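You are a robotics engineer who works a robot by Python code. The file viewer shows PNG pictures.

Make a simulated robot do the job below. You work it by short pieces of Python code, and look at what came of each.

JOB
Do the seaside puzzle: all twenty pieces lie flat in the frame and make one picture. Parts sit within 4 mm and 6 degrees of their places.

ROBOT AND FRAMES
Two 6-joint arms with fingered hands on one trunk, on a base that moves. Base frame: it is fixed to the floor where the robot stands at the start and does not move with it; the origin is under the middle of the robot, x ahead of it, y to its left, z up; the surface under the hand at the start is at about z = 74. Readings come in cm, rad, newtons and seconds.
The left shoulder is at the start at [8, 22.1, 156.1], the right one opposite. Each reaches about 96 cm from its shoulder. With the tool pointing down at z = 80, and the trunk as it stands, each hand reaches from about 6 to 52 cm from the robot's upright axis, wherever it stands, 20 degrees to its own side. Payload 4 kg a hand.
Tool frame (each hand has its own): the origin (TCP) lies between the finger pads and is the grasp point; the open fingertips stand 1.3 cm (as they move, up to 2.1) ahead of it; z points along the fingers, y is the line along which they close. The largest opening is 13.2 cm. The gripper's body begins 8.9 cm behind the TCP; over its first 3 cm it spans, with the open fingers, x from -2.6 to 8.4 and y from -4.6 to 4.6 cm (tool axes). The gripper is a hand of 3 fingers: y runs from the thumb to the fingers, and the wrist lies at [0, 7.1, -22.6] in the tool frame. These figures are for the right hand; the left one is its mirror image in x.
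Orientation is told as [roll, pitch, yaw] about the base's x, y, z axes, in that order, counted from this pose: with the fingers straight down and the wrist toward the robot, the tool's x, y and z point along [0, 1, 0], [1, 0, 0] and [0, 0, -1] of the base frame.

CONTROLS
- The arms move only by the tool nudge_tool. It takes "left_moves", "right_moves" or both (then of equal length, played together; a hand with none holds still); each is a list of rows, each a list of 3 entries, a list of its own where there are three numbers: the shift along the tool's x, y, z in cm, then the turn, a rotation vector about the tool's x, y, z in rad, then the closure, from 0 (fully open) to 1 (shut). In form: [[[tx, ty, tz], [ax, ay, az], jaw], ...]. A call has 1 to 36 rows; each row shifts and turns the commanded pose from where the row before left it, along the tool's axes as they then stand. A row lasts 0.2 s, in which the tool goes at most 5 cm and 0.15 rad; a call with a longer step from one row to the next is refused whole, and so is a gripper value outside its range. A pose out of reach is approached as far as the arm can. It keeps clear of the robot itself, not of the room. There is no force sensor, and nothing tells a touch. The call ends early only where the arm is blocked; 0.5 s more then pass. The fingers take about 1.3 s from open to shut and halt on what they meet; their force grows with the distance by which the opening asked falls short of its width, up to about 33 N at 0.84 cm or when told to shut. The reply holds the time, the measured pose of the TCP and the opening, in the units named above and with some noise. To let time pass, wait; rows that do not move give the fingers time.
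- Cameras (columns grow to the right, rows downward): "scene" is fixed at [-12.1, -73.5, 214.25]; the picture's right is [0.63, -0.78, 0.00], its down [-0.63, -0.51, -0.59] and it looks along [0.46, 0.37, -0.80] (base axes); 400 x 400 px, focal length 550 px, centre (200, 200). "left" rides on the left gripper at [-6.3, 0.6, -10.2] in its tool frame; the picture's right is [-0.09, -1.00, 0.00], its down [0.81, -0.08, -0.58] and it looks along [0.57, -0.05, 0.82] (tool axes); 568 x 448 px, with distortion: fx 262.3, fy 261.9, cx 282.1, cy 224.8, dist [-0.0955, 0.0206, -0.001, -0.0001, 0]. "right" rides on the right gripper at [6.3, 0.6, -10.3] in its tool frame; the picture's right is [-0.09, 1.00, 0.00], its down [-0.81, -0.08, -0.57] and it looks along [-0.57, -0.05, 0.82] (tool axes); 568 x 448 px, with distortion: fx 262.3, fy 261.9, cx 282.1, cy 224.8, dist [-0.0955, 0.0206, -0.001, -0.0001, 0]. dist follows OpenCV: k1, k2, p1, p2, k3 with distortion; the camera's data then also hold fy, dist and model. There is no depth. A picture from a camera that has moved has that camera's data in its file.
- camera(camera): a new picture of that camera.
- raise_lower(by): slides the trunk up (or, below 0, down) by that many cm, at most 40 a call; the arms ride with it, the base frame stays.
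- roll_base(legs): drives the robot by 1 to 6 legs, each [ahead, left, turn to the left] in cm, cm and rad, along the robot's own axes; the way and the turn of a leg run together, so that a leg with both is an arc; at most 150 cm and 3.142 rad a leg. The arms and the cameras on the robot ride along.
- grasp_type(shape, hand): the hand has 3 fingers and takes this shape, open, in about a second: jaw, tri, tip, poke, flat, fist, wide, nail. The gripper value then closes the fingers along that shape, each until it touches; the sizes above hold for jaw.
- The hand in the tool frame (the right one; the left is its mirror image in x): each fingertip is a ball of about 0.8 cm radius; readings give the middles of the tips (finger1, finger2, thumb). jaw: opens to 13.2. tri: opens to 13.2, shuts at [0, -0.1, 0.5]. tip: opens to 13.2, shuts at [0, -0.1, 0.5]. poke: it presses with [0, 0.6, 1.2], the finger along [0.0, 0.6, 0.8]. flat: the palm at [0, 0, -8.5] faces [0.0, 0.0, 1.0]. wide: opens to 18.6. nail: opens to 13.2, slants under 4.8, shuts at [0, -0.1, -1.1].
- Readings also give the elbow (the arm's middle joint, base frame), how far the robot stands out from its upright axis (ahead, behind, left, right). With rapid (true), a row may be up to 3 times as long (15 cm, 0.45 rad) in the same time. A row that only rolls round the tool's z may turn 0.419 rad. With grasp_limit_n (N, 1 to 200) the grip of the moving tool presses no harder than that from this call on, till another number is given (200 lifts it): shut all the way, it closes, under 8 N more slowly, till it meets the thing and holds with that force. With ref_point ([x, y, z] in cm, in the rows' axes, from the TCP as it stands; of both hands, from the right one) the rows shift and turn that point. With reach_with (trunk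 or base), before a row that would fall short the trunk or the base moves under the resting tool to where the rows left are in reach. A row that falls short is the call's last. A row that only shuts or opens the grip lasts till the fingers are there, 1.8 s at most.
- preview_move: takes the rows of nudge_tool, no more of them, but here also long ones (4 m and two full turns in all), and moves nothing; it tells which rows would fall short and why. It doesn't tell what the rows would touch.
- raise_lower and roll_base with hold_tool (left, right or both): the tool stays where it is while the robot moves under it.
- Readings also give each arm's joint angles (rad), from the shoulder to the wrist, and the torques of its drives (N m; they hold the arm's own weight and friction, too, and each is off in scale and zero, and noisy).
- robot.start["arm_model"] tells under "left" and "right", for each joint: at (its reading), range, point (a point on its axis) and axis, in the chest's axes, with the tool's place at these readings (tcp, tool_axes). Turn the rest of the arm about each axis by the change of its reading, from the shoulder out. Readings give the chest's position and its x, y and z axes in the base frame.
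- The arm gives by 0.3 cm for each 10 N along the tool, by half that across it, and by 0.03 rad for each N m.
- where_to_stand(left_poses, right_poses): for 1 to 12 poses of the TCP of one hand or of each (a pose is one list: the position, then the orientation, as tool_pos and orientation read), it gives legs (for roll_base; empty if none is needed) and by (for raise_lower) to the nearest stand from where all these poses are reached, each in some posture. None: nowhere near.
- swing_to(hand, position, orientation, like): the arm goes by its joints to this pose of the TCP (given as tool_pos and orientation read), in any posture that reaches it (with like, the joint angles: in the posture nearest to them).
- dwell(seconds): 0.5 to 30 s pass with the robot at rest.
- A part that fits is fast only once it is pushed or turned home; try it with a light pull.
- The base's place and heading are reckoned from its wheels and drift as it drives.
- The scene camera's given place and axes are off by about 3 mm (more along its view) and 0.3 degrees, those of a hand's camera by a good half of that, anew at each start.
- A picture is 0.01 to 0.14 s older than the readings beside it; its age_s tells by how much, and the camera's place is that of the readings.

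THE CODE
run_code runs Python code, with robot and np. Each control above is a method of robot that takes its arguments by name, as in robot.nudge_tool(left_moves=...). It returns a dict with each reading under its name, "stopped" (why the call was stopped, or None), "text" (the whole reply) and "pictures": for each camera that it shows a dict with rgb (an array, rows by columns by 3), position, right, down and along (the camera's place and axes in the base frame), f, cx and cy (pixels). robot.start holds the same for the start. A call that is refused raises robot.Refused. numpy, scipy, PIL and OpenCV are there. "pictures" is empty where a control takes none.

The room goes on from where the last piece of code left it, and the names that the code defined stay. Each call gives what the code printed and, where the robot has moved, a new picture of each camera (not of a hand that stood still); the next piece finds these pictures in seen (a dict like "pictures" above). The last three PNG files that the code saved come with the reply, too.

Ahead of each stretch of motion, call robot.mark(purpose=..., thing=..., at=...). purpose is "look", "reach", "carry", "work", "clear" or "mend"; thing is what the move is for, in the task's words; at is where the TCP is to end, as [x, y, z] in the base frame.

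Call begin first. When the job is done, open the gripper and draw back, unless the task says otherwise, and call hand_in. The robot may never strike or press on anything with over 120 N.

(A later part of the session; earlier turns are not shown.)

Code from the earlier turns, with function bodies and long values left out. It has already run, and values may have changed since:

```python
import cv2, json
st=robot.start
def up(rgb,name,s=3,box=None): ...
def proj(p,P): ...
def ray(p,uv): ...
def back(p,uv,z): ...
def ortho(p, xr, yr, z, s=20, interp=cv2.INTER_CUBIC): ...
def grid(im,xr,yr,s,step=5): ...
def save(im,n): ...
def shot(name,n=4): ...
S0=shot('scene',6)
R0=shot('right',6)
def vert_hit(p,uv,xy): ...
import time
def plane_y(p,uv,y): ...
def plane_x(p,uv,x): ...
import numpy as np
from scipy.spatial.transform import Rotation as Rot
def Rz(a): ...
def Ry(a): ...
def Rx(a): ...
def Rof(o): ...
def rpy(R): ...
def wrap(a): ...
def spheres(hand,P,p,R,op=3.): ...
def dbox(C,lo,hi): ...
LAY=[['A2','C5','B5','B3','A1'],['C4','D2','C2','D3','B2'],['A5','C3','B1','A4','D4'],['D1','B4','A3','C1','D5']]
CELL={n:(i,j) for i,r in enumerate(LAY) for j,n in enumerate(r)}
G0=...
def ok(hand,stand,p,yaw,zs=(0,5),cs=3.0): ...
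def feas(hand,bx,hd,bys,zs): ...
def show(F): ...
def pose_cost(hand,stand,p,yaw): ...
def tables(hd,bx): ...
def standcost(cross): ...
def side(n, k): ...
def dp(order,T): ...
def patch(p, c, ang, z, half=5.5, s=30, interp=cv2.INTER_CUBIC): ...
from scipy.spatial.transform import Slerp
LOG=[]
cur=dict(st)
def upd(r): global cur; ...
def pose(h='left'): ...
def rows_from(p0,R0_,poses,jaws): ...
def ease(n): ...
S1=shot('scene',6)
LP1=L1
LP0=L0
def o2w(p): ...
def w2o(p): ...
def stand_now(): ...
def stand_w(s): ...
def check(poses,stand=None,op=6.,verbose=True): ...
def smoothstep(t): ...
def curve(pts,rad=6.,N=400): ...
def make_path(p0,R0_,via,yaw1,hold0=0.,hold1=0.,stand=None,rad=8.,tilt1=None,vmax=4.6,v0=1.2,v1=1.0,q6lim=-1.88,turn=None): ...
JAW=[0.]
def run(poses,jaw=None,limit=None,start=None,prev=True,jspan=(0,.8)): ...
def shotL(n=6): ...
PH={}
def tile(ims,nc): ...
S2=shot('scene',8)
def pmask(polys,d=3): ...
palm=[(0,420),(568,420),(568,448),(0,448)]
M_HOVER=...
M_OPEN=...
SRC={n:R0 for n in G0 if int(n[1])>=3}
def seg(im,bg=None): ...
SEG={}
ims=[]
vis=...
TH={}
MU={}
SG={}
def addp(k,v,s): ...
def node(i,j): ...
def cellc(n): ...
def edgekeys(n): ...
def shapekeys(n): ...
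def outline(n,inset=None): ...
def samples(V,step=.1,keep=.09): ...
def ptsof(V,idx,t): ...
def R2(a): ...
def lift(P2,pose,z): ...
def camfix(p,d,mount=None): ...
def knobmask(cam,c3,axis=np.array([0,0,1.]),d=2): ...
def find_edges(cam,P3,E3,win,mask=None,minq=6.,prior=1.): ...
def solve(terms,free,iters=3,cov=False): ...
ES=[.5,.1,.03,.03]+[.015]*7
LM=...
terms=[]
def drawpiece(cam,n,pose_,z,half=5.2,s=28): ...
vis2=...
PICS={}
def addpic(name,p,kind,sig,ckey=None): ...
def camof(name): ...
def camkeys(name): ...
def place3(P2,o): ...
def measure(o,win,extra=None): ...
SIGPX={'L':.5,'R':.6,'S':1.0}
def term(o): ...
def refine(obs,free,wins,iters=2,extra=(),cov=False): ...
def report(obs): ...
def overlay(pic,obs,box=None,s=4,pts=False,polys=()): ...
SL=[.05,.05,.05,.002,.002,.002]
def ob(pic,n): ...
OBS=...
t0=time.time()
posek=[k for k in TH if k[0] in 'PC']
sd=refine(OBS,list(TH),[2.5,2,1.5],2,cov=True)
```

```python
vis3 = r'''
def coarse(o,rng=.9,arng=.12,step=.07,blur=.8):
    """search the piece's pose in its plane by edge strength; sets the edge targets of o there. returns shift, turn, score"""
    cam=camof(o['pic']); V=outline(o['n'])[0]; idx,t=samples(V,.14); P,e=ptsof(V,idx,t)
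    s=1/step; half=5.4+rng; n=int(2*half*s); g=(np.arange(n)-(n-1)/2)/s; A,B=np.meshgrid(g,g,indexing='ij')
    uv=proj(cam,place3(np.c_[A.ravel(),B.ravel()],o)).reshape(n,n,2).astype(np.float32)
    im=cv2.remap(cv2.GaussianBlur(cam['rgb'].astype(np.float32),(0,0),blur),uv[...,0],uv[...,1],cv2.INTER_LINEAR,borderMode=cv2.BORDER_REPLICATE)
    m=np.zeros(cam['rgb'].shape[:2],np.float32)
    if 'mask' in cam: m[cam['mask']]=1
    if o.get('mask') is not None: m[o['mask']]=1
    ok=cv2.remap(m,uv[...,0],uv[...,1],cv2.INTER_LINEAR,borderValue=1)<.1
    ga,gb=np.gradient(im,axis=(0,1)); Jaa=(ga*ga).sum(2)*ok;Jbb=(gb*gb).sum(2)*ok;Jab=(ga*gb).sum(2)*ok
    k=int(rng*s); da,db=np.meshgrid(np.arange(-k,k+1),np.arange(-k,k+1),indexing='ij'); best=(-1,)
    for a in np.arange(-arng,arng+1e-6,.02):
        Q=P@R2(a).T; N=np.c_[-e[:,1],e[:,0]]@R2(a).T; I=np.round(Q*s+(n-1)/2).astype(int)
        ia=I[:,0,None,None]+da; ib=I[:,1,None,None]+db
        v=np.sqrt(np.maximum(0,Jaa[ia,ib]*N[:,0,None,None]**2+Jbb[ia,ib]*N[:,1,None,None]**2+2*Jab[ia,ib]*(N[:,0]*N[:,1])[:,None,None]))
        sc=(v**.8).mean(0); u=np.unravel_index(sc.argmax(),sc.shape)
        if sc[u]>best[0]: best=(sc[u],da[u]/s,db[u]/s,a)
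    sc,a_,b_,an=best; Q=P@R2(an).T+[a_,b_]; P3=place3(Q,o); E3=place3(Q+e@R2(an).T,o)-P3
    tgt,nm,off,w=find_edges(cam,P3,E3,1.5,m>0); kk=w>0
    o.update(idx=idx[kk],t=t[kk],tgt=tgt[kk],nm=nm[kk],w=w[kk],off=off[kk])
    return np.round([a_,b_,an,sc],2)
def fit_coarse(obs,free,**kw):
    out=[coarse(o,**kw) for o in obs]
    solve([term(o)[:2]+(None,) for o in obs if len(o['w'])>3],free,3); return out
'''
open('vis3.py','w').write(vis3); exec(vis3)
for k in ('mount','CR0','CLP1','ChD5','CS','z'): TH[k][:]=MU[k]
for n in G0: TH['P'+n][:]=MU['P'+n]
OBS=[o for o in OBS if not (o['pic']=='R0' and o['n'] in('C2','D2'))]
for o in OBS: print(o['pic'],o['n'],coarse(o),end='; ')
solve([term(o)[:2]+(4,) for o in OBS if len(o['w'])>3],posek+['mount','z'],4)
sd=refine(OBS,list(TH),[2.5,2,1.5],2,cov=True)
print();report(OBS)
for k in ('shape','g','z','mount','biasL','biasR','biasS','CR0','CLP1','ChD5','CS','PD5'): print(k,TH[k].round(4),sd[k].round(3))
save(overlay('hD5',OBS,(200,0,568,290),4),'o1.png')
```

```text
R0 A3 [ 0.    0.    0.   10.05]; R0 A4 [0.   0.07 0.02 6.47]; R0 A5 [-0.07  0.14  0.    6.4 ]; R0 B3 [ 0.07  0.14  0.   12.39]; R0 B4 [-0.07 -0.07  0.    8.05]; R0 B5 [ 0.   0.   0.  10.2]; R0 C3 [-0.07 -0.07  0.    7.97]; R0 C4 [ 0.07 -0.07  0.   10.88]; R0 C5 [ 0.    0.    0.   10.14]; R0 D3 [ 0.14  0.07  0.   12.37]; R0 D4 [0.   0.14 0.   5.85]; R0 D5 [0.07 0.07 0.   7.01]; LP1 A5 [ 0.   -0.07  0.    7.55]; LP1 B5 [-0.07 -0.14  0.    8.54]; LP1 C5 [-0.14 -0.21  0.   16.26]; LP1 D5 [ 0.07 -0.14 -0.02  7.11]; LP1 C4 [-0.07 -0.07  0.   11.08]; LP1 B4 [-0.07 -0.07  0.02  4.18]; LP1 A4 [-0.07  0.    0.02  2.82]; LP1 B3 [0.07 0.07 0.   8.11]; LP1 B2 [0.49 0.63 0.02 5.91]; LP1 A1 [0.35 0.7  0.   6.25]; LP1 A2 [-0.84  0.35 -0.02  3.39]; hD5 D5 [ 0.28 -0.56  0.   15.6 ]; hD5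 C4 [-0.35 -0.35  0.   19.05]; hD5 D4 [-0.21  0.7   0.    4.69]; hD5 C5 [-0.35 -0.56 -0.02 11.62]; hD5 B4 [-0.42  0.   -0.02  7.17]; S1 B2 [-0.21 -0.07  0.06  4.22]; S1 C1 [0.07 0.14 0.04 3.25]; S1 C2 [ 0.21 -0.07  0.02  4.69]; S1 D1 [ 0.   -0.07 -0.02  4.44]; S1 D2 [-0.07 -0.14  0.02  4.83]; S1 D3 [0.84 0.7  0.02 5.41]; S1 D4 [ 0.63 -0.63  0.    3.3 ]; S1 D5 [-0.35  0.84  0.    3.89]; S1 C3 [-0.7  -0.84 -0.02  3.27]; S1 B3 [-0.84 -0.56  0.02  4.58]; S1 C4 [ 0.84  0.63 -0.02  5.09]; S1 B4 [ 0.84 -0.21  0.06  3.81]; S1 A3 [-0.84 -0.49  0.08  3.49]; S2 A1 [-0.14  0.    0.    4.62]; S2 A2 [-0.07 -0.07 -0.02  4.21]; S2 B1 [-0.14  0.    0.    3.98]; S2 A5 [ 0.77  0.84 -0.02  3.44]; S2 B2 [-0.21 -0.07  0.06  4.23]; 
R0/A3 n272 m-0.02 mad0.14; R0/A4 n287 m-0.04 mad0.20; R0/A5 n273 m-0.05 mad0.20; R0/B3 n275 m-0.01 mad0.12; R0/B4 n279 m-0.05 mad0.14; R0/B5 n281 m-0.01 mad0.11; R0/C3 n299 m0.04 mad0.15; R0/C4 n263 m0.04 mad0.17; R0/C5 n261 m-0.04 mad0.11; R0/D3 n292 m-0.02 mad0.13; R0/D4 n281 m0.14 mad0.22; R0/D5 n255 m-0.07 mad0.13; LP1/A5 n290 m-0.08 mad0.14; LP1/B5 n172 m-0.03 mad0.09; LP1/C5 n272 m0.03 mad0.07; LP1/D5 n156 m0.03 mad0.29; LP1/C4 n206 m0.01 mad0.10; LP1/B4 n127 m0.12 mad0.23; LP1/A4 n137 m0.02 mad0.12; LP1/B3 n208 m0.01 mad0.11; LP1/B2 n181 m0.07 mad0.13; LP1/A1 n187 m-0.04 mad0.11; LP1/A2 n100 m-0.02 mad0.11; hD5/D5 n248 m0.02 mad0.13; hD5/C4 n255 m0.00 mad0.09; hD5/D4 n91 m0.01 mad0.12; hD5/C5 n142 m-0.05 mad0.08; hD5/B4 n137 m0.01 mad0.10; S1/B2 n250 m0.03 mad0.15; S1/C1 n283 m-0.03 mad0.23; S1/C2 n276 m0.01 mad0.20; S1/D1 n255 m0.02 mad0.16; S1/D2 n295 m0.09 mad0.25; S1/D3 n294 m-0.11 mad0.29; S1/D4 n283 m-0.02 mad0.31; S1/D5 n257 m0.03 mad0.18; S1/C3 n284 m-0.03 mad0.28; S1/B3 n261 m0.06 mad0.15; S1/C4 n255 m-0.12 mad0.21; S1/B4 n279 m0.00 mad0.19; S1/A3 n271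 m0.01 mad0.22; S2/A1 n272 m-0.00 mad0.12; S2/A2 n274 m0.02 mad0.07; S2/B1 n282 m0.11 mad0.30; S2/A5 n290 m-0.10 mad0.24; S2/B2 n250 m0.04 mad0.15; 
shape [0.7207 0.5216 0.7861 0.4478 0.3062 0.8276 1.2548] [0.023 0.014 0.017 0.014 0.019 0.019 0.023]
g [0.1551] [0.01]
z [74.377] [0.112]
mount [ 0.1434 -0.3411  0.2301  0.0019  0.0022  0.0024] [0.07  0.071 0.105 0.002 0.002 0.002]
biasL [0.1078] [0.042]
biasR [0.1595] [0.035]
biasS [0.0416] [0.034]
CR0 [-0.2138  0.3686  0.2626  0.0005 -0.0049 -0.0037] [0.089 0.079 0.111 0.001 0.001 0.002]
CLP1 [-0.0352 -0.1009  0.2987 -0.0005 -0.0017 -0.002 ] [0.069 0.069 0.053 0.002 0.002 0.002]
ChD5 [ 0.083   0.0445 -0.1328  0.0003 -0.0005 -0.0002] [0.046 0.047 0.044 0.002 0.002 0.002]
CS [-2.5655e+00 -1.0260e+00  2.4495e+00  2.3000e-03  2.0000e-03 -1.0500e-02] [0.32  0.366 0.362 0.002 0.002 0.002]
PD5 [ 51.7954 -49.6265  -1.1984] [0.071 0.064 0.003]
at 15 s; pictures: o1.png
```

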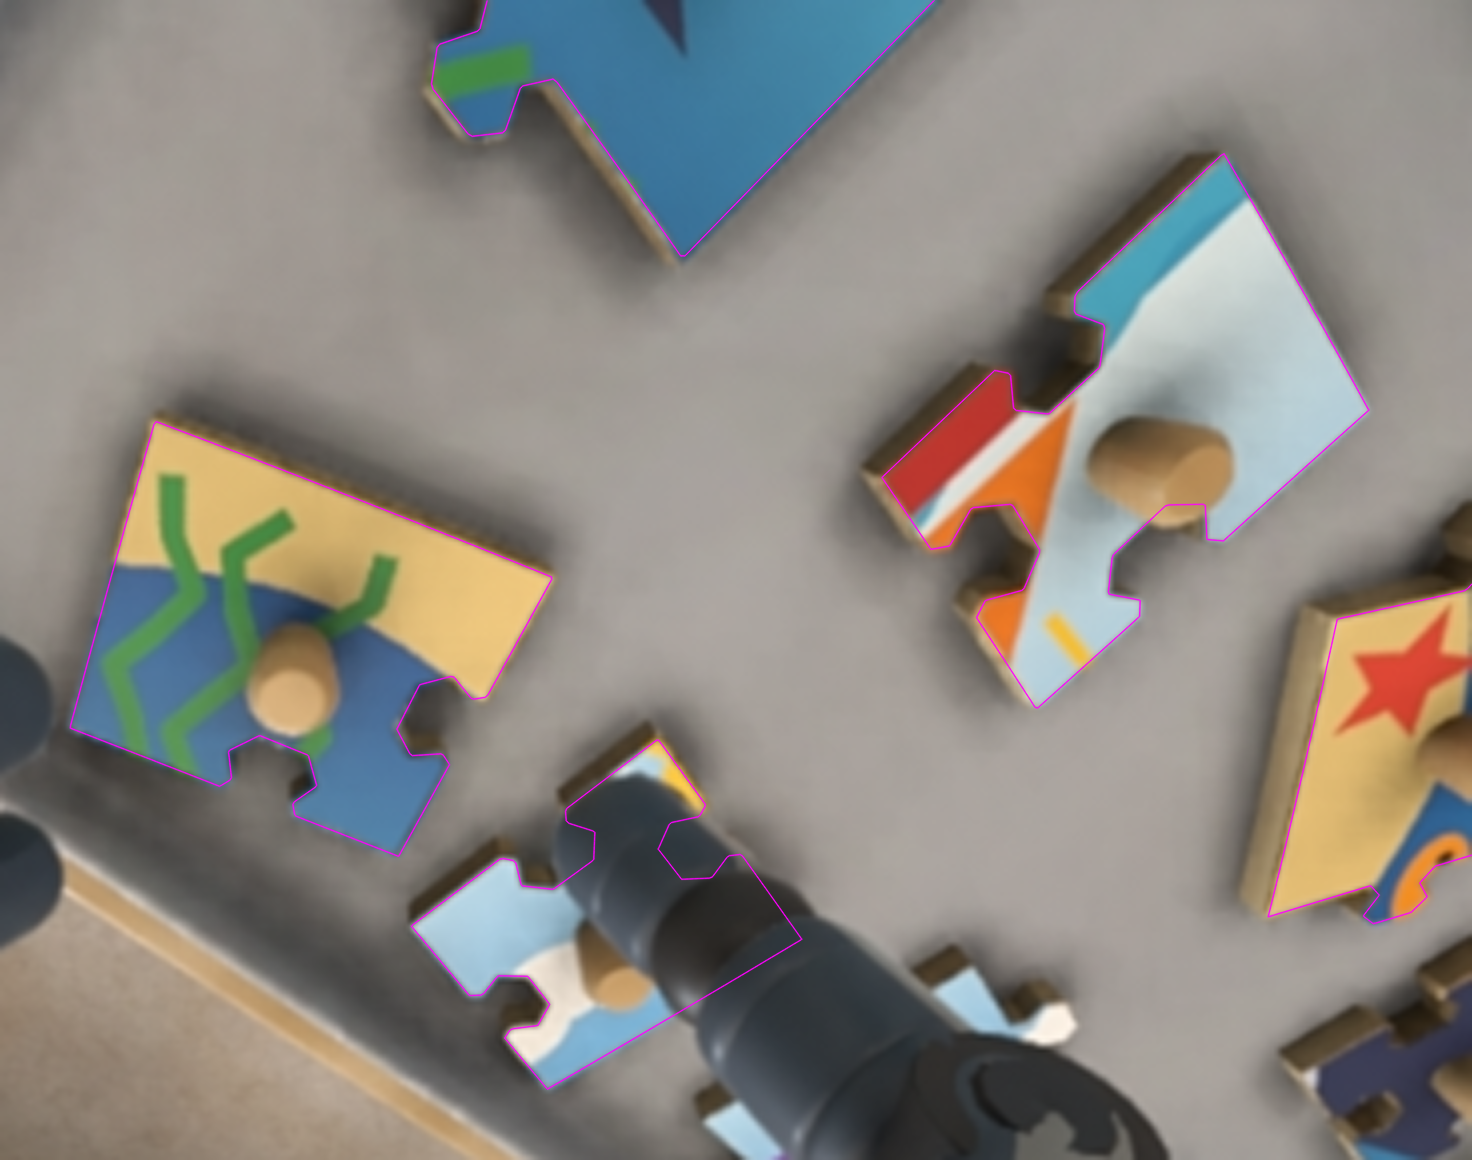

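```python
addp('size',[6.,6.4],.2)
vis=vis.replace("def node(i,j): return np.array([12-6.*i,16-6.4*j])+TH['N%d%d'%(i,j)]","def node(i,j): return np.array([2-i,2.5-j])*TH['size']+TH['N%d%d'%(i,j)]").replace("return np.array([9-6.*i,12.8-6.4*j])","return np.array([1.5-i,2-j])*TH['size']").replace("ks=['shape','g']","ks=['shape','g','size']").replace("TH={};MU={};SG={}\n","")
open('vis.py','w').write(vis); exec(vis)
sd=refine(OBS,list(TH),[1.5,1.5,1.5],3,cov=True)
report([o for o in OBS if o['pic'] in ('hD5','LP1')])
for k in ('size','shape','g','z','mount','biasL','biasR','biasS','CR0','CLP1','ChD5','CS','PD5'): print(k,TH[k].round(4),sd[k].round(3))
```

```text
LP1/A5 n283 m-0.06 mad0.13; LP1/B5 n170 m-0.01 mad0.08; LP1/C5 n265 m0.02 mad0.07; LP1/D5 n155 m0.04 mad0.27; LP1/C4 n200 m0.01 mad0.10; LP1/B4 n122 m0.10 mad0.20; LP1/A4 n134 m-0.02 mad0.14; LP1/B3 n195 m0.01 mad0.14; LP1/B2 n174 m0.04 mad0.11; LP1/A1 n184 m-0.03 mad0.11; LP1/A2 n97 m-0.06 mad0.11; hD5/D5 n244 m0.00 mad0.14; hD5/C4 n247 m-0.00 mad0.09; hD5/D4 n89 m0.02 mad0.14; hD5/C5 n138 m-0.04 mad0.08; hD5/B4 n134 m0.02 mad0.11; 
size [5.8202 6.2674] [0.018 0.019]
shape [0.7107 0.508  0.783  0.4435 0.3037 0.7973 1.2304] [0.023 0.014 0.017 0.014 0.018 0.018 0.023]
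g [0.1343] [0.01]
z [74.9641] [0.131]
mount [ 0.4018 -0.1383  0.1837  0.002   0.0021  0.0031] [0.076 0.075 0.106 0.002 0.002 0.002]
biasL [0.1404] [0.043]
biasR [0.1919] [0.035]
biasS [0.0639] [0.034]
CR0 [-2.746e-01  4.370e-02  1.225e-01 -1.000e-04 -5.000e-03 -4.400e-03] [0.089 0.089 0.112 0.001 0.001 0.002]
CLP1 [ 0.0474 -0.0239  0.1042 -0.0005 -0.0023 -0.0024] [0.07  0.07  0.057 0.002 0.002 0.002]
ChD5 [ 0.0537  0.0606 -0.0528  0.0009 -0.0005 -0.0001] [0.047 0.047 0.045 0.002 0.002 0.002]
CS [-1.01   -0.3606  0.7795  0.0022  0.0042 -0.0114] [0.369 0.375 0.417 0.002 0.002 0.002]
PD5 [ 51.9741 -49.4017  -1.199 ] [0.074 0.068 0.003]
at 15 s; pictures: none, as the robot has not moved
```

```python
def mountof(p,tcp,R): return R.T@(p['position']-tcp), R.T@np.stack([p['right'],p['down'],p['along']],1)
for pp,rd in ((LP0,st),(LP1,LOG[1])):
    o,M=mountof(pp,np.array(rd['left_tool_pos']),Rof(rd['left_orientation'])); print(o.round(3),M.T.round(4).tolist())
CAM_O=np.array([-6.3,.58,-10.23]); CAM_M=np.array([[-0.0916,-0.9958,0],[0.8144,-0.0749,-0.5754],[0.573,-0.0527,0.8179]]).T
def toolcam(p,mount=None):
    q=dict(p); q.update(position=CAM_O,right=CAM_M[:,0],down=CAM_M[:,1],along=CAM_M[:,2]); return camfix(q,None,mount)
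def ballsil(cam,c,r):
    d=c-cam['position'];D=np.linalg.norm(d);d/=D;u=np.cross(d,[1,0,0]);u/=np.linalg.norm(u);v=np.cross(d,u);a=np.linspace(0,6.283,60)
    return proj(cam,c+r*(np.cos(a)[:,None]*u+np.sin(a)[:,None]*v)*D/np.sqrt(D*D-r*r))
ims=[]
for pp,tips,box in ((PH['D5'],cur['left_fingertips'],(140,140,420,260)),(LP1,st['left_fingertips'],(80,140,220,260)),(LP1,st['left_fingertips'],(360,140,500,260))):
    im=np.clip(255*(pp['rgb']/255.)**.6,0,255).astype(np.uint8); im=cv2.resize(im[box[1]:box[3],box[0]:box[2]],None,fx=5,fy=5,interpolation=cv2.INTER_CUBIC)
    for mt,col in ((None,(255,0,0)),(TH['mount'],(0,255,0))):
        for c in tips:
            uv=ballsil(toolcam(pp,mt),np.array(c),.8); cv2.polylines(im,[np.round(((uv-box[:2]+.5)*5-.5)*16).astype(np.int32)],True,col,1,cv2.LINE_AA,4)
    ims.append(im)
save(np.vstack([ims[0],np.hstack(ims[1:])]),'o1.png')
```

```text
[ -6.31    0.554 -10.226] [[-0.0911, -0.9958, -0.0007], [0.8143, -0.0741, -0.5757], [0.5733, -0.053, 0.8176]]
[ -6.31    0.645 -10.206] [[-0.0927, -0.9957, -0.001], [0.8145, -0.0752, -0.5753], [0.5727, -0.0542, 0.818]]
at 15 s; pictures: o1.png
```

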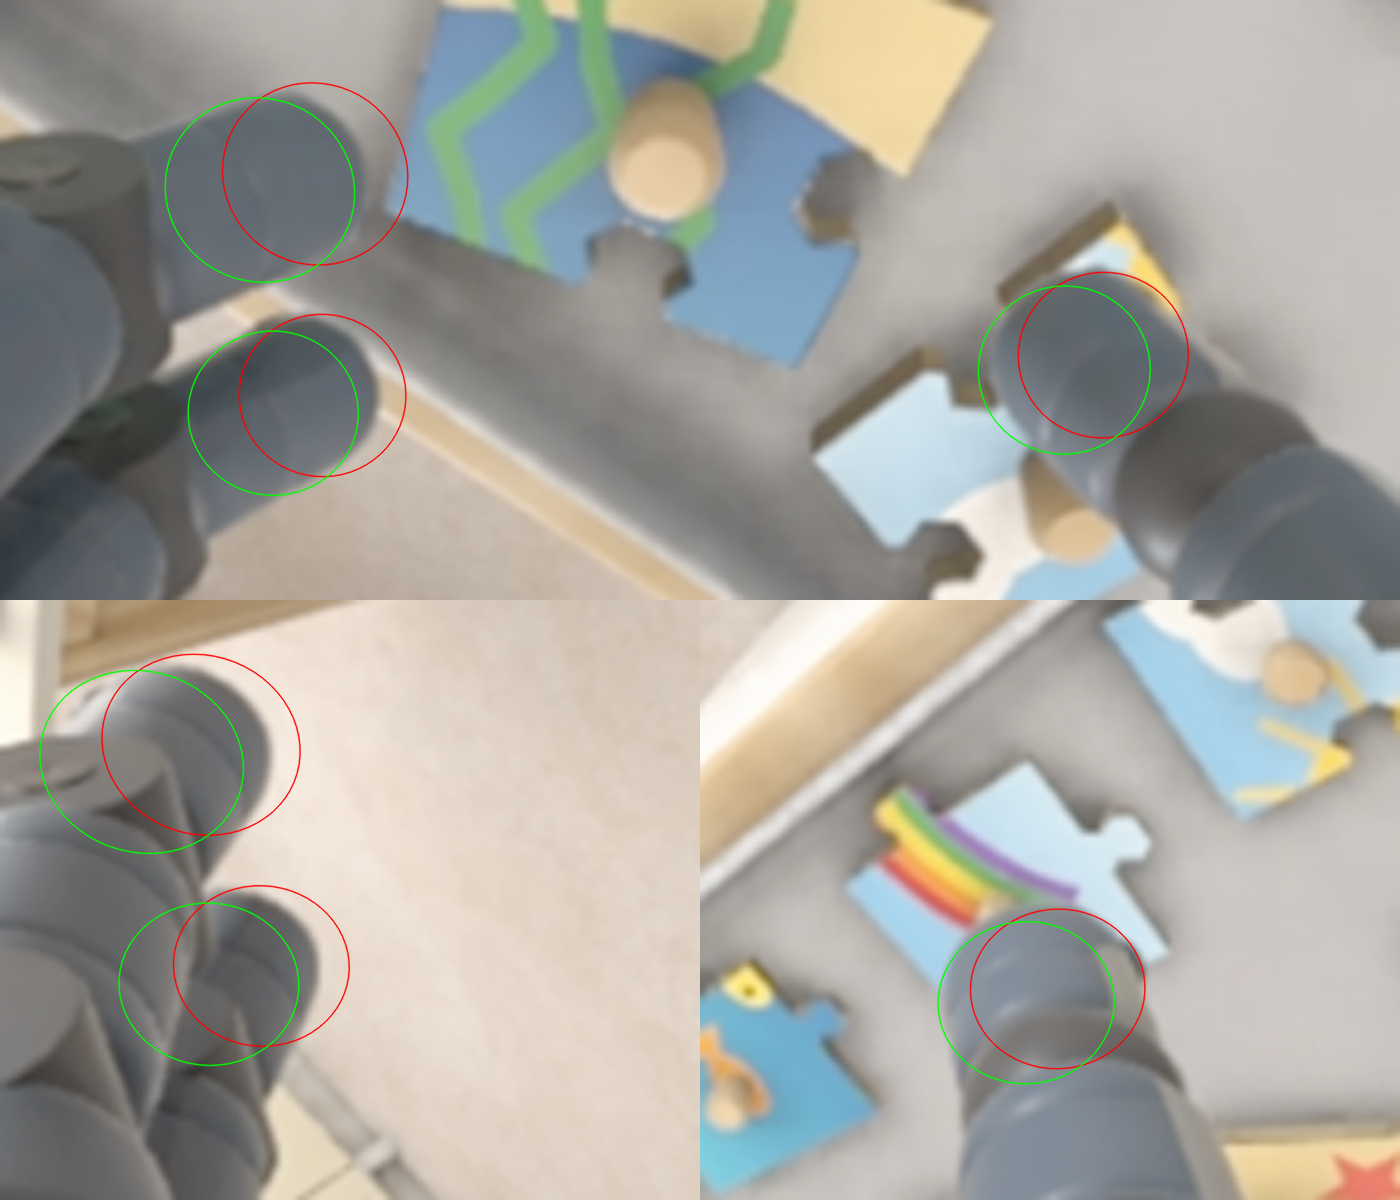

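```python
_c=np.array([[0,0,.45]]); _u0=proj(toolcam(LP1),_c)[0]
TIPTERM=(['mount'],lambda:(proj(toolcam(LP1,TH['mount']),_c)[0]-_u0-[-5.5,.5])/.4,None)
for k in ('CLP1','ChD5'): SG[k][:]=[.12,.12,.08,.003,.003,.003]
sd=refine(OBS,list(TH),[1.5,1.5],3,extra=[TIPTERM],cov=True)
for k in ('size','shape','g','z','mount','biasL','CR0','CLP1','ChD5','CS','PD5'): print(k,TH[k].round(4),sd[k].round(3))
def tool_of(p):
    """TCP pose that goes with the picture's camera data"""
    M=np.stack([p['right'],p['down'],p['along']],1); U,_,Vt=np.linalg.svd(M@CAM_M.T); R=U@Vt
    return p['position']-R@CAM_O,R
def fixed_tool(name):
    p=PICS[name]; t,R=tool_of(p); d=TH[p['ckey']]; Q=Rot.from_rotvec(d[3:]).as_matrix(); c=p.get('tcp',p['position'])
    return c+Q@(t-c)+d[:3],Q@R
CAM_O=np.array([-6.31,.6,-10.22])
t,R=fixed_tool('hD5'); print(tool_of(PH['D5'])[0],t,'knob base in tool',R.T@(np.r_[TH['PD5'][:2],TH['z']]-t))
# knob and thickness
cam=camof('hD5'); polys=[]
a=np.linspace(0,6.283,40)
for n in ('D5','C4','B4'):
    for r,h in ((.55,0),(.7,1.45),(.55,1.8)):
        polys.append((lift(np.c_[np.cos(a),np.sin(a)]*r,TH['P'+n],TH['z'][0]+h),(0,255,0)))
    polys.append((lift(outline(n)[0],TH['P'+n],TH['z'][0]-.7),(0,255,255)))
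save(overlay('hD5',[],(210,30,568,240),4,polys=polys),'o1.png')
```

```text
size [5.8263 6.2732] [0.017 0.018]
shape [0.7102 0.5094 0.7833 0.4436 0.3054 0.7982 1.2316] [0.023 0.014 0.017 0.014 0.018 0.018 0.023]
g [0.1347] [0.01]
z [74.9902] [0.122]
mount [ 0.2367 -0.0197  0.173   0.0015  0.0016  0.0022] [0.03  0.03  0.109 0.002 0.002 0.002]
biasL [0.1413] [0.043]
CR0 [-0.1754  0.0862  0.1834 -0.0002 -0.0051 -0.0033] [0.097 0.098 0.104 0.001 0.001 0.002]
CLP1 [ 0.0573  0.0033  0.0436 -0.0001 -0.0012 -0.002 ] [0.088 0.083 0.062 0.002 0.002 0.002]
ChD5 [ 0.2266  0.2529 -0.0882  0.0018 -0.001   0.0004] [0.073 0.074 0.063 0.002 0.002 0.002]
CS [-1.016  -0.4005  0.8978  0.0019  0.0036 -0.0105] [0.359 0.378 0.403 0.002 0.002 0.002]
PD5 [ 52.0899 -49.402   -1.1978] [0.079 0.075 0.003]
[ 51.96446516 -49.08064192  81.32685514] [ 52.19110528 -48.82775725  81.23827391] knob base in tool [0.41345164 0.42897981 6.24687037]
at 15 s; pictures: o1.png
```

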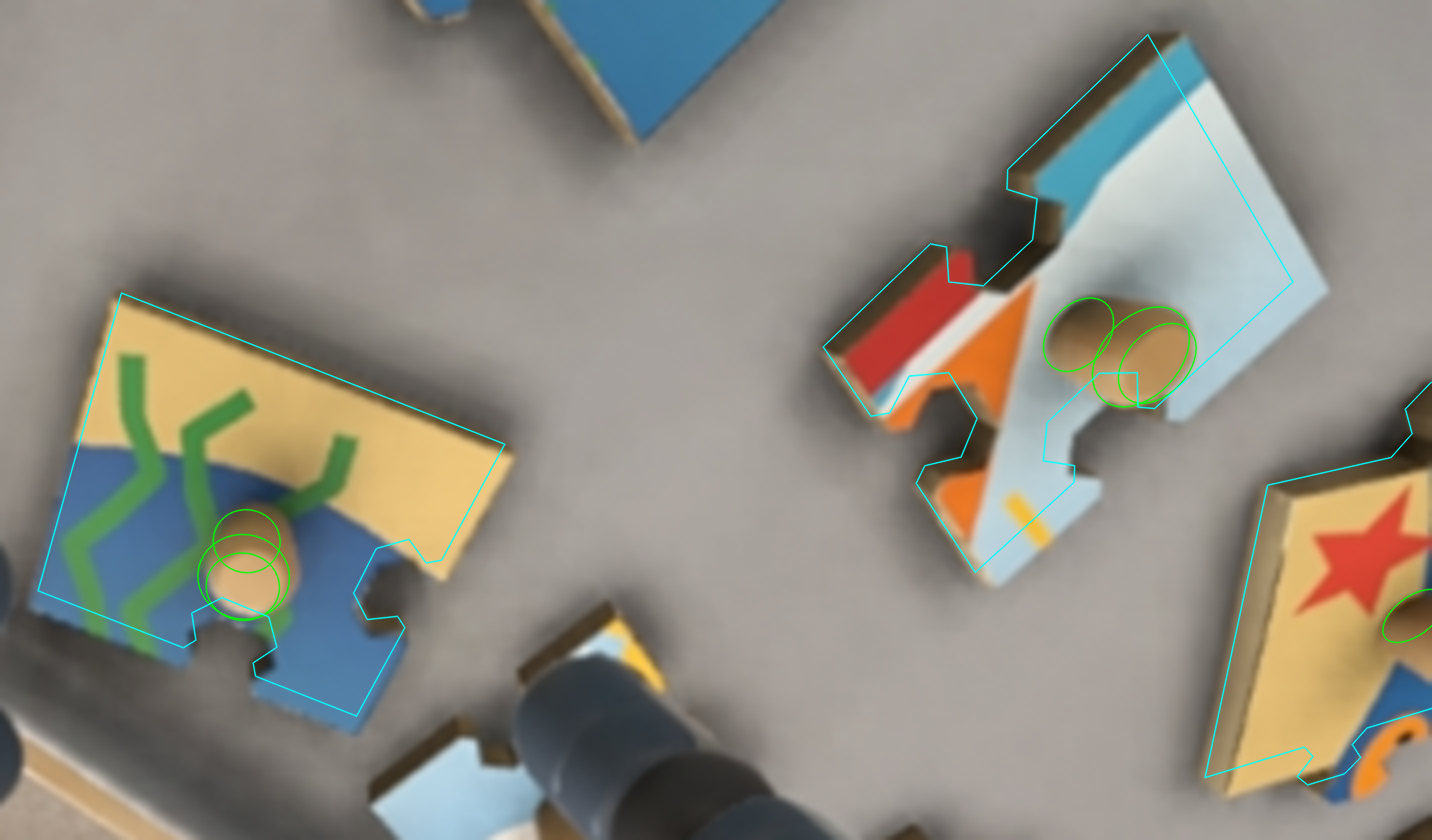

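```python
def knobc(n):
    i,j=CELL[n]; return np.mean([node(i+a,j+b) for a in (0,1) for b in (0,1)],0)-cellc(n)
print({n:knobc(n).round(2).tolist() for n in ('D5','C4','B4')})
kw=lift(knobc('D5')[None],TH['PD5'],TH['z'][0])[0]
print('knob px',proj(camof('hD5'),[kw+[0,0,1.8]]),'seen',(np.array([582,665])+.5)/7-.5+[190,80])
def now():
    p=robot.camera(camera='left')['pictures']['left']; return tool_of(p)
GR=np.array([0,.25,1.5])
t,R=fixed_tool('hD5'); t0_,R0_=now(); yaw=rpy(R0_)[2]; Rg=Rof([0,0,yaw])
tgt=t0_+(kw-Rg@GR)-t; print(t0_,tgt)
def down_path(p0,R0_,p1,R1,fr=(.22,.5,.75,.92,1.),lead=1.7):
    sl=Slerp([0,1],Rot.from_matrix([R0_,R1])); out=[]
    for f in fr:
        g=min(1,f*lead); out.append((np.r_[p0[:2]+(p1-p0)[:2]*g,p0[2]+(p1[2]-p0[2])*f],sl(g).as_matrix()))
    return out
ps=down_path(t0_,R0_,tgt,Rg); check(ps)
r=run(ps,0.76,start=(t0_,R0_))
PH['gD5']=shotL(4); print(tool_of(PH['gD5'])[0]-tgt,cur['left_fingertips'])
up(PH['gD5']['rgb'],'l.png',4,(130,90,440,350))
```

```text
{'D5': [-0.11, 0.13], 'C4': [0.05, 0.06], 'B4': [-0.06, -0.1]}
knob px [[272.77056094 175.49125467]] seen [272.71428571 174.57142857]
[ 51.96446516 -49.08064193  81.32685514] [ 52.14010842 -49.35915208  76.5787865 ]
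n 5 D 68.7 margins [1.62 1.53 0.8  2.21 0.34 1.79] clear [38.6 42.3 16.1  3.1] dq 0.07 q6max -1.55 q end [-0.25  0.44  0.83 -0.65 -1.55 -1.13]
t 15.9 at [ 52.13 -49.24  76.66] err [-0.01  0.12  0.08] [0.001 0.002 0.   ] open 3.2 chest z 145.08
[ 0.04382469 -0.00990474  0.46129731] [[-1.23, 2.28, 0.54], [1.17, 2.22, 0.47], [0.0, -2.41, 0.35]]
at 16 s; pictures: scene, left, l.png
```

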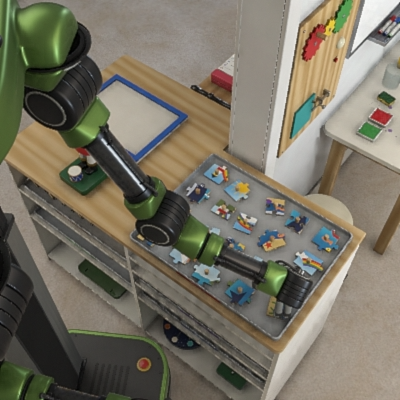

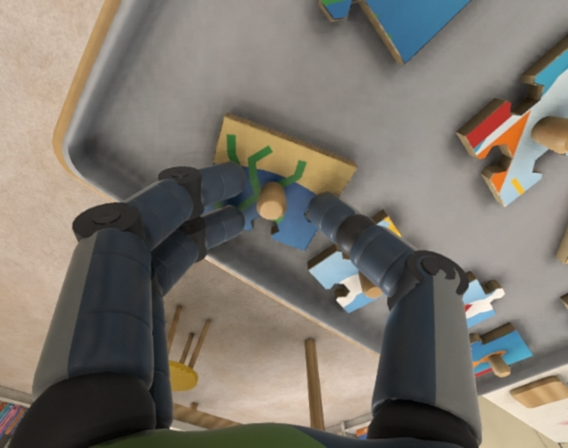

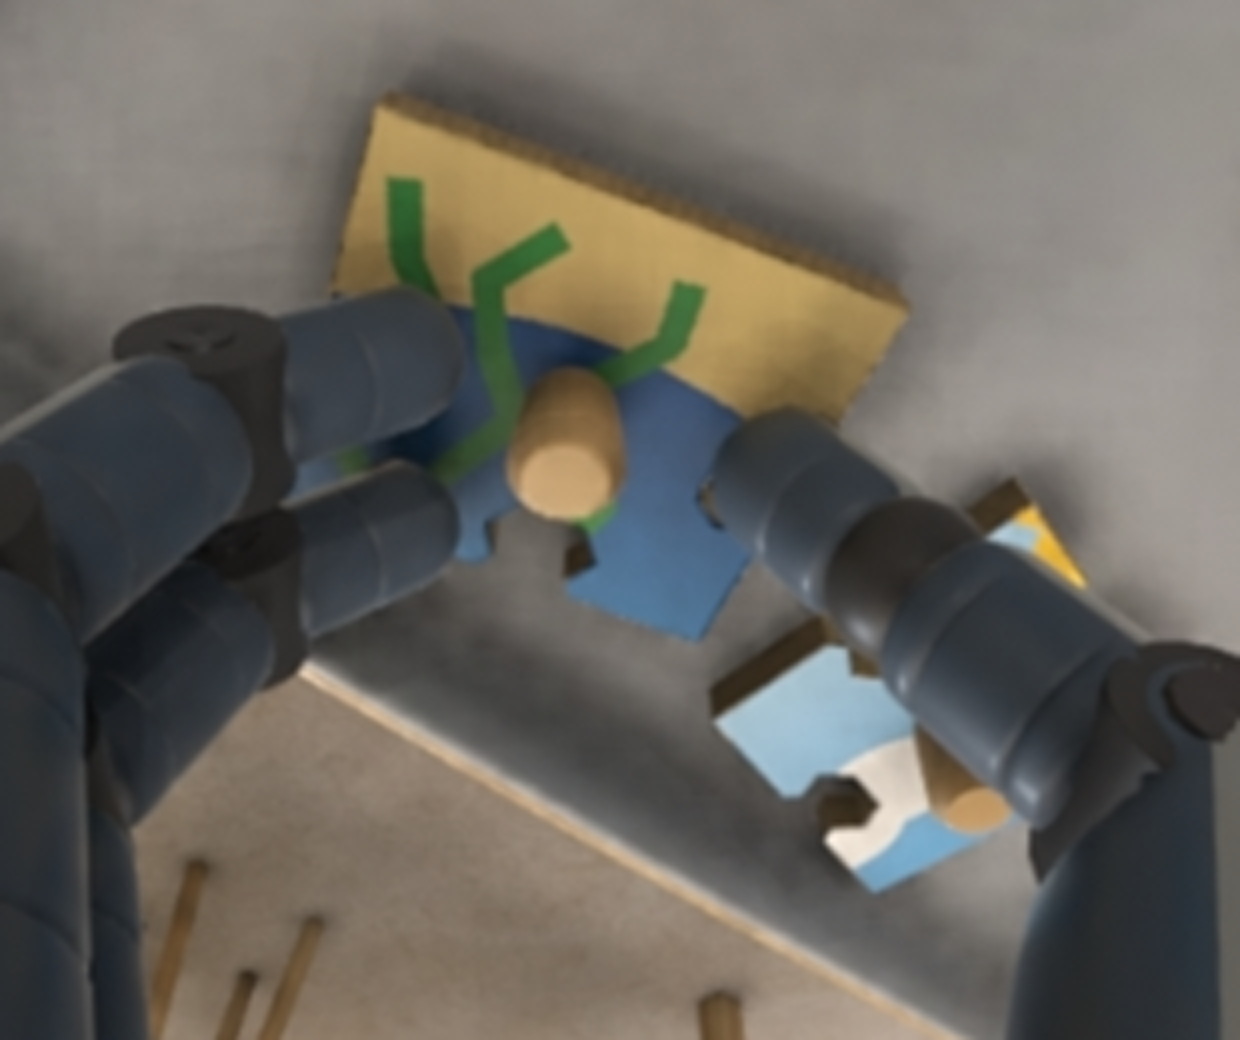

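```python
print(tool_of(seen['left'])[0],seen['left']['age_s'])
for i in range(4):
    r=robot.camera(camera='left'); q=r['pictures']['left']; print(tool_of(q)[0],rpy(tool_of(q)[1]).round(4),q['age_s'],r['text'])
print(tool_of(PH['gD5'])[0],cur['left_tool_pos'],cur['left_orientation'],tgt)
print([ (l['t'],l['left_tool_pos'],l['right_tool_pos']) for l in LOG])
```

```text
[ 52.18393312 -49.36905683  77.04008381] 0.019
[ 52.18393312 -49.36905683  77.04008381] [-1.4000e-03 -1.5000e-03 -2.4918e+00] 0.019 taken
[ 52.18393312 -49.36905683  77.04008381] [-1.4000e-03 -1.5000e-03 -2.4918e+00] 0.019 taken
[ 52.18393312 -49.36905683  77.04008381] [-1.4000e-03 -1.5000e-03 -2.4918e+00] 0.019 taken
[ 52.18393312 -49.36905683  77.04008381] [-1.4000e-03 -1.5000e-03 -2.4918e+00] 0.019 taken
[ 52.18393312 -49.36905682  77.04008381] [52.13, -49.24, 76.66] [-0.002, -0.001, -2.493] [ 52.14010842 -49.35915208  76.5787865 ]
[(4.0, [72.82, 22.06, 103.1], [39.09, -23.94, 92.35]), (8.8, [65.32, -60.23, 103.11], [8.47, -56.13, 92.36]), (10.9, [65.39, -60.38, 92.03], [8.44, -56.1, 81.39]), (14.6, [52.04, -48.93, 81.32], [8.43, -56.14, 81.35]), (15.9, [52.13, -49.24, 76.66], [8.43, -56.14, 81.34])]
at 16 s; pictures: none, as the robot has not moved
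```

```python
M_G32=pmask([[(0,448),(32,330),(60,240),(76,210),(105,203),(135,188),(160,178),(165,168),(195,166),(228,161),(243,167),(246,185),(238,203),(245,215),(243,230),(205,250),(165,295),(165,360),(185,410),(190,448)],
 [(306,205),(315,193),(332,191),(356,213),(385,228),(415,250),(450,255),(467,280),(470,330),(480,448),(372,448),(380,380),(387,300),(370,285),(350,262),(320,235),(307,220)],palm])
PH['gD5']['mask']=M_G32
addpic('gD5',PH['gD5'],'L',[.3,.3,.4,.003,.003,.003])
og=[ob('gD5',n) for n in ('D5','C4','D4','C5','B5')]
TH['CgD5'][:]=TH['ChD5']
print(fit_coarse(og,['CgD5']))
refine(og,['CgD5'],[2,1.5]); report(og)
print(TH['CgD5'].round(3),TH['ChD5'].round(3))
t,R=fixed_tool('gD5'); print('knob in tool',R.T@(kw-t))
save(overlay('gD5',og,(200,0,568,400),3),'o1.png')
```

```text
[array([0.14, 0.  , 0.  , 8.08]), array([ 0.28,  0.07,  0.  , 12.49]), array([ 0.  , -0.14,  0.  ,  3.81]), array([ 0.28, -0.14,  0.  , 10.12]), array([0.49, 0.  , 0.  , 6.  ])]
gD5/D5 n144 m-0.06 mad0.16; gD5/C4 n164 m0.08 mad0.17; gD5/D4 n62 m-0.19 mad0.21; gD5/C5 n119 m-0.06 mad0.09; gD5/B5 n88 m-0.09 mad0.13; 
[ 0.173  0.287 -0.332  0.002 -0.001 -0.001] [ 0.227  0.253 -0.088  0.002 -0.001  0.   ]
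knob in tool [0.02860956 0.25633715 1.71711819]
at 16 s; pictures: o1.png
```

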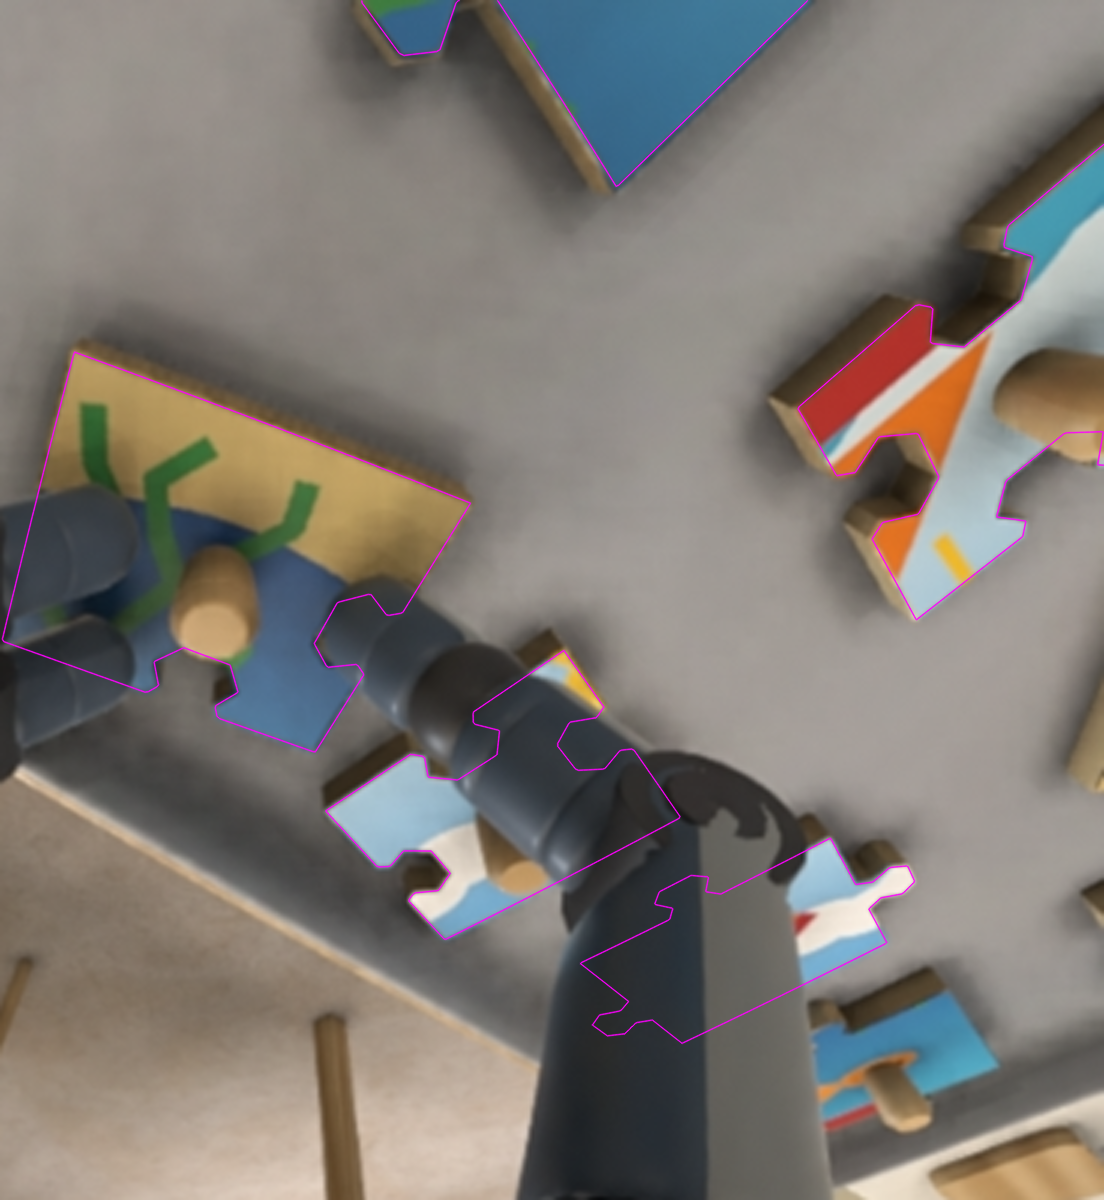

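```python
pv=robot.preview_move(left_moves=[[[0,0,0],[0,0,0],.76]]); print(pv['text'])
tips=np.array(pv['left fingertips at the last pose, as now bent (base frame)']); Rr=pose()[1]
print('commanded ~',(tips-np.array(cur['left_fingertips'])@Rr.T).mean(0))
r=upd(robot.nudge_tool(left_moves=[[[0,0,.18],[0,0,0],.8],[[0,0,0],[0,0,0],1.]],grasp_limit_n=8)); JAW[0]=1.
print(cur['t'],cur['left_tool_pos'],cur['left_orientation'],cur['left_opening'],cur['left_fingertips'])
PH['cD5']=shotL(4); print(tool_of(PH['cD5'])[0],rpy(tool_of(PH['cD5'])[1]))
up(PH['cD5']['rgb'],'l.png',4,(130,90,440,350))
```

```text
every row is in reach
left fingertips at the last pose, as now bent (base frame): [[49.6, -49.8, 76.3], [51.1, -51.7, 76.3], [54.1, -47.9, 76.4]]
commanded ~ [ 52.16818779 -49.39555535  76.78592887]
17.1 [52.2, -49.4, 76.65] [0.0, -0.001, -2.493] 1.16 [[-1.11, 1.29, 0.47], [1.12, 1.31, 0.52], [-0.03, -1.53, 0.43]]
[ 52.24696651 -49.54717081  76.9104928 ] [-1.54629065e-03  3.94795541e-04 -2.49439984e+00]
at 17 s; pictures: scene, left, l.png
```

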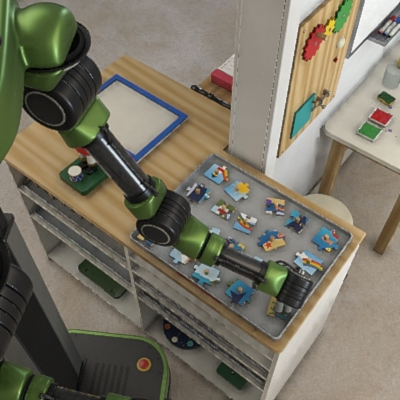

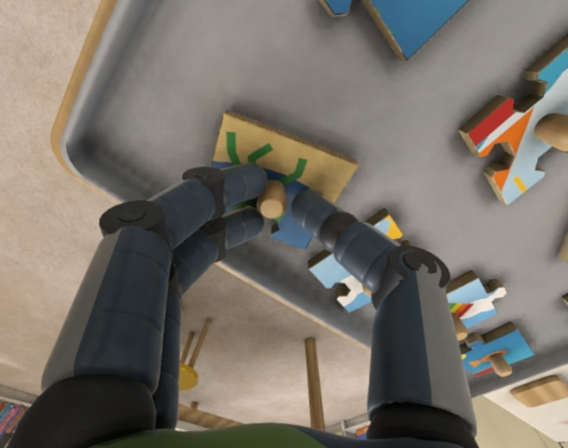

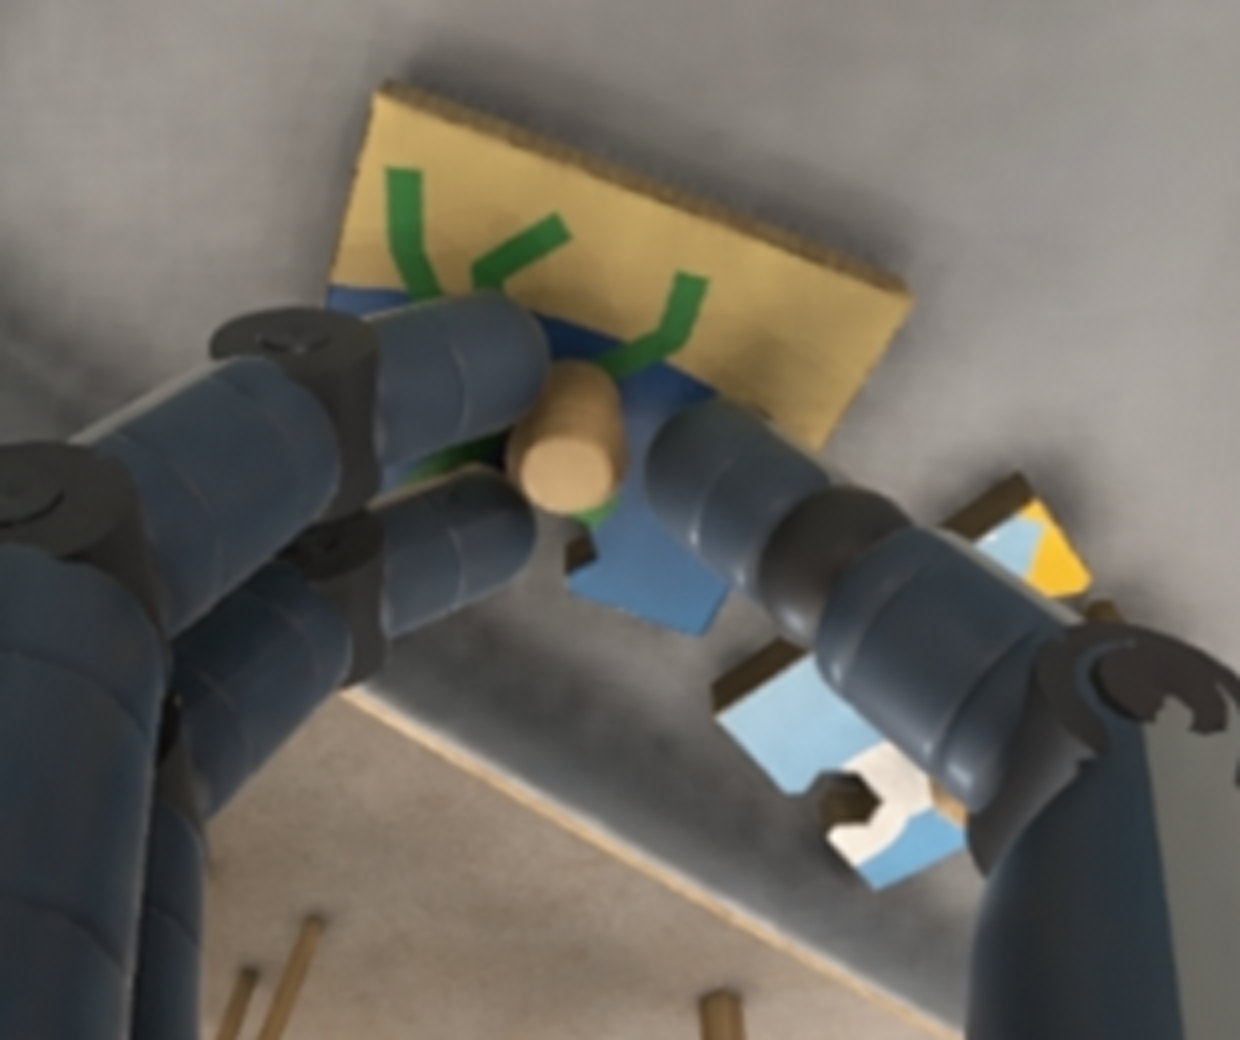

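```python
r=upd(robot.dwell(seconds=.5))
print(cur['t'],cur['left_tool_pos'],cur['left_orientation'],cur['left_opening'],cur['left_fingertips'])
PH['cD5']=shotL(4); print(tool_of(PH['cD5'])[0],rpy(tool_of(PH['cD5'])[1]))
up(PH['cD5']['rgb'],'l.png',6,(180,90,390,270))
```

```text
17.6 [52.16, -49.44, 76.64] [0.0, -0.002, -2.493] 1.0 [[-1.23, 1.18, 0.48], [1.27, 0.68, 0.48], [-0.01, -1.64, 0.4]]
[ 52.20920159 -49.58617878  76.90135427] [-1.32207719e-03 -5.22919925e-04 -2.49475539e+00]
at 18 s; pictures: scene, l.png
```

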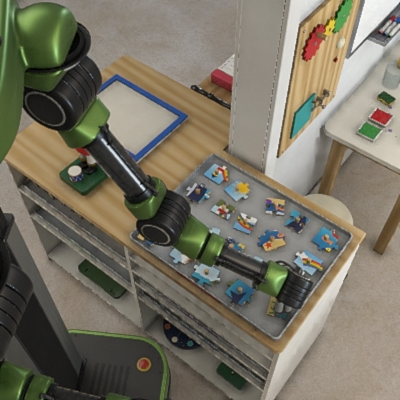

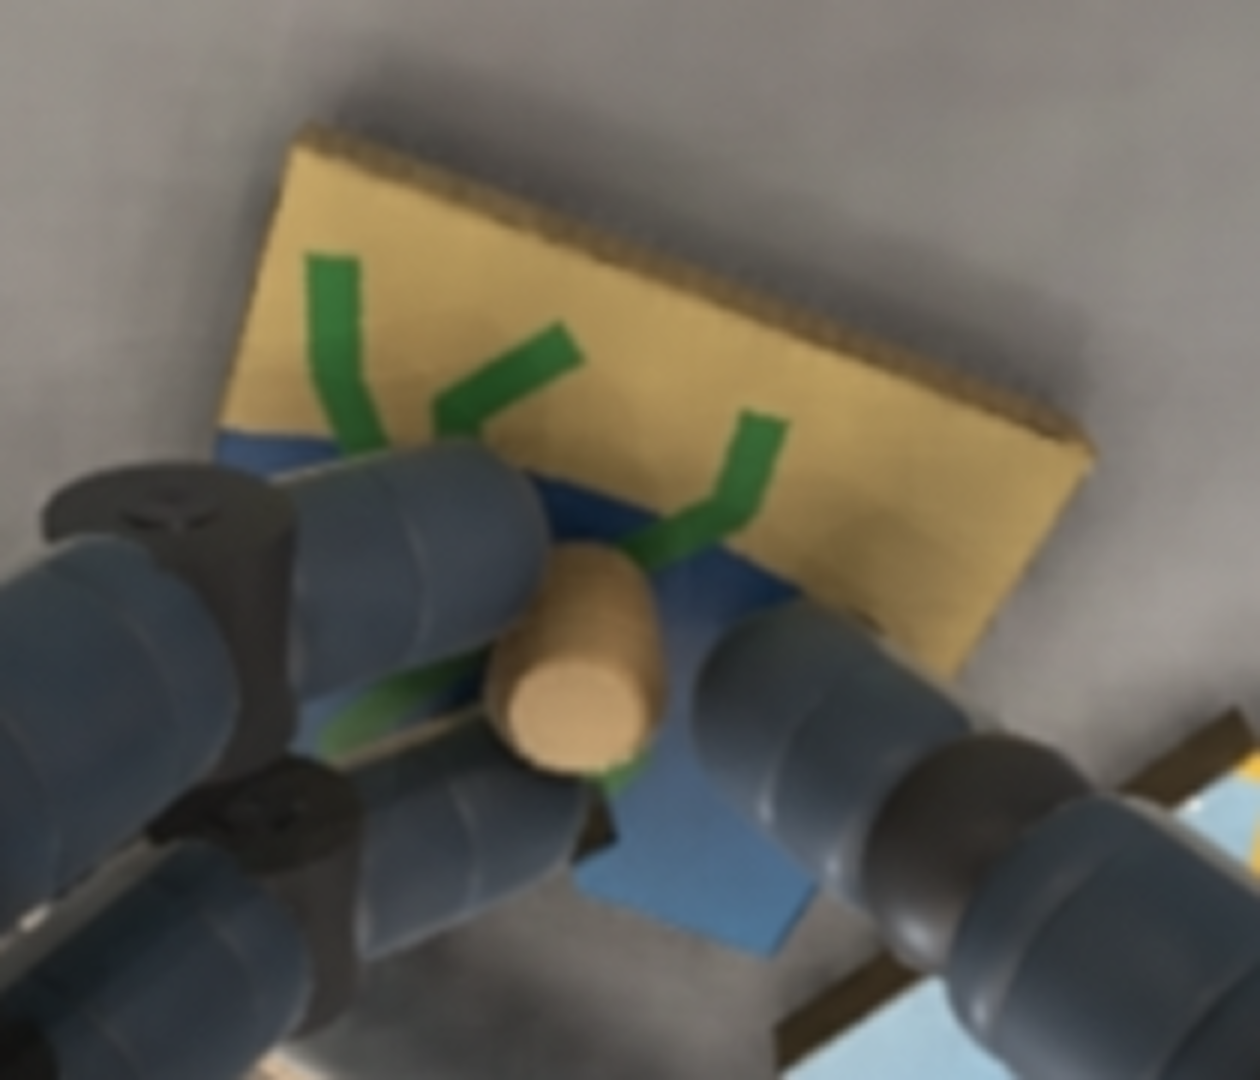

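```python
robot.mark(purpose='carry',thing='bottom right corner piece',at=[71.3,22.5,76.8])
r=upd(robot.nudge_tool(left_moves=[[[0,0,-.6],[0,0,0],1.],[[0,0,-.9],[0,0,0],1.]]))
print(cur['t'],cur['left_tool_pos'],cur['left_orientation'],cur['left_opening'],cur['left_fingertips'])
PH['uD5']=shotL(4); print(tool_of(PH['uD5'])[0],rpy(tool_of(PH['uD5'])[1]))
up(PH['uD5']['rgb'],'l.png',6,(180,90,390,270))
```

```text
18.7 [52.1, -49.26, 78.05] [-0.002, -0.002, -2.493] 0.75 [[-1.21, 0.89, 0.46], [1.15, 0.46, 0.45], [0.04, -1.39, 0.28]]
[ 52.20274955 -49.27864423  78.06031782] [-3.07269289e-03 -5.72395262e-04 -2.49157938e+00]
at 19 s; pictures: scene, left, l.png
```

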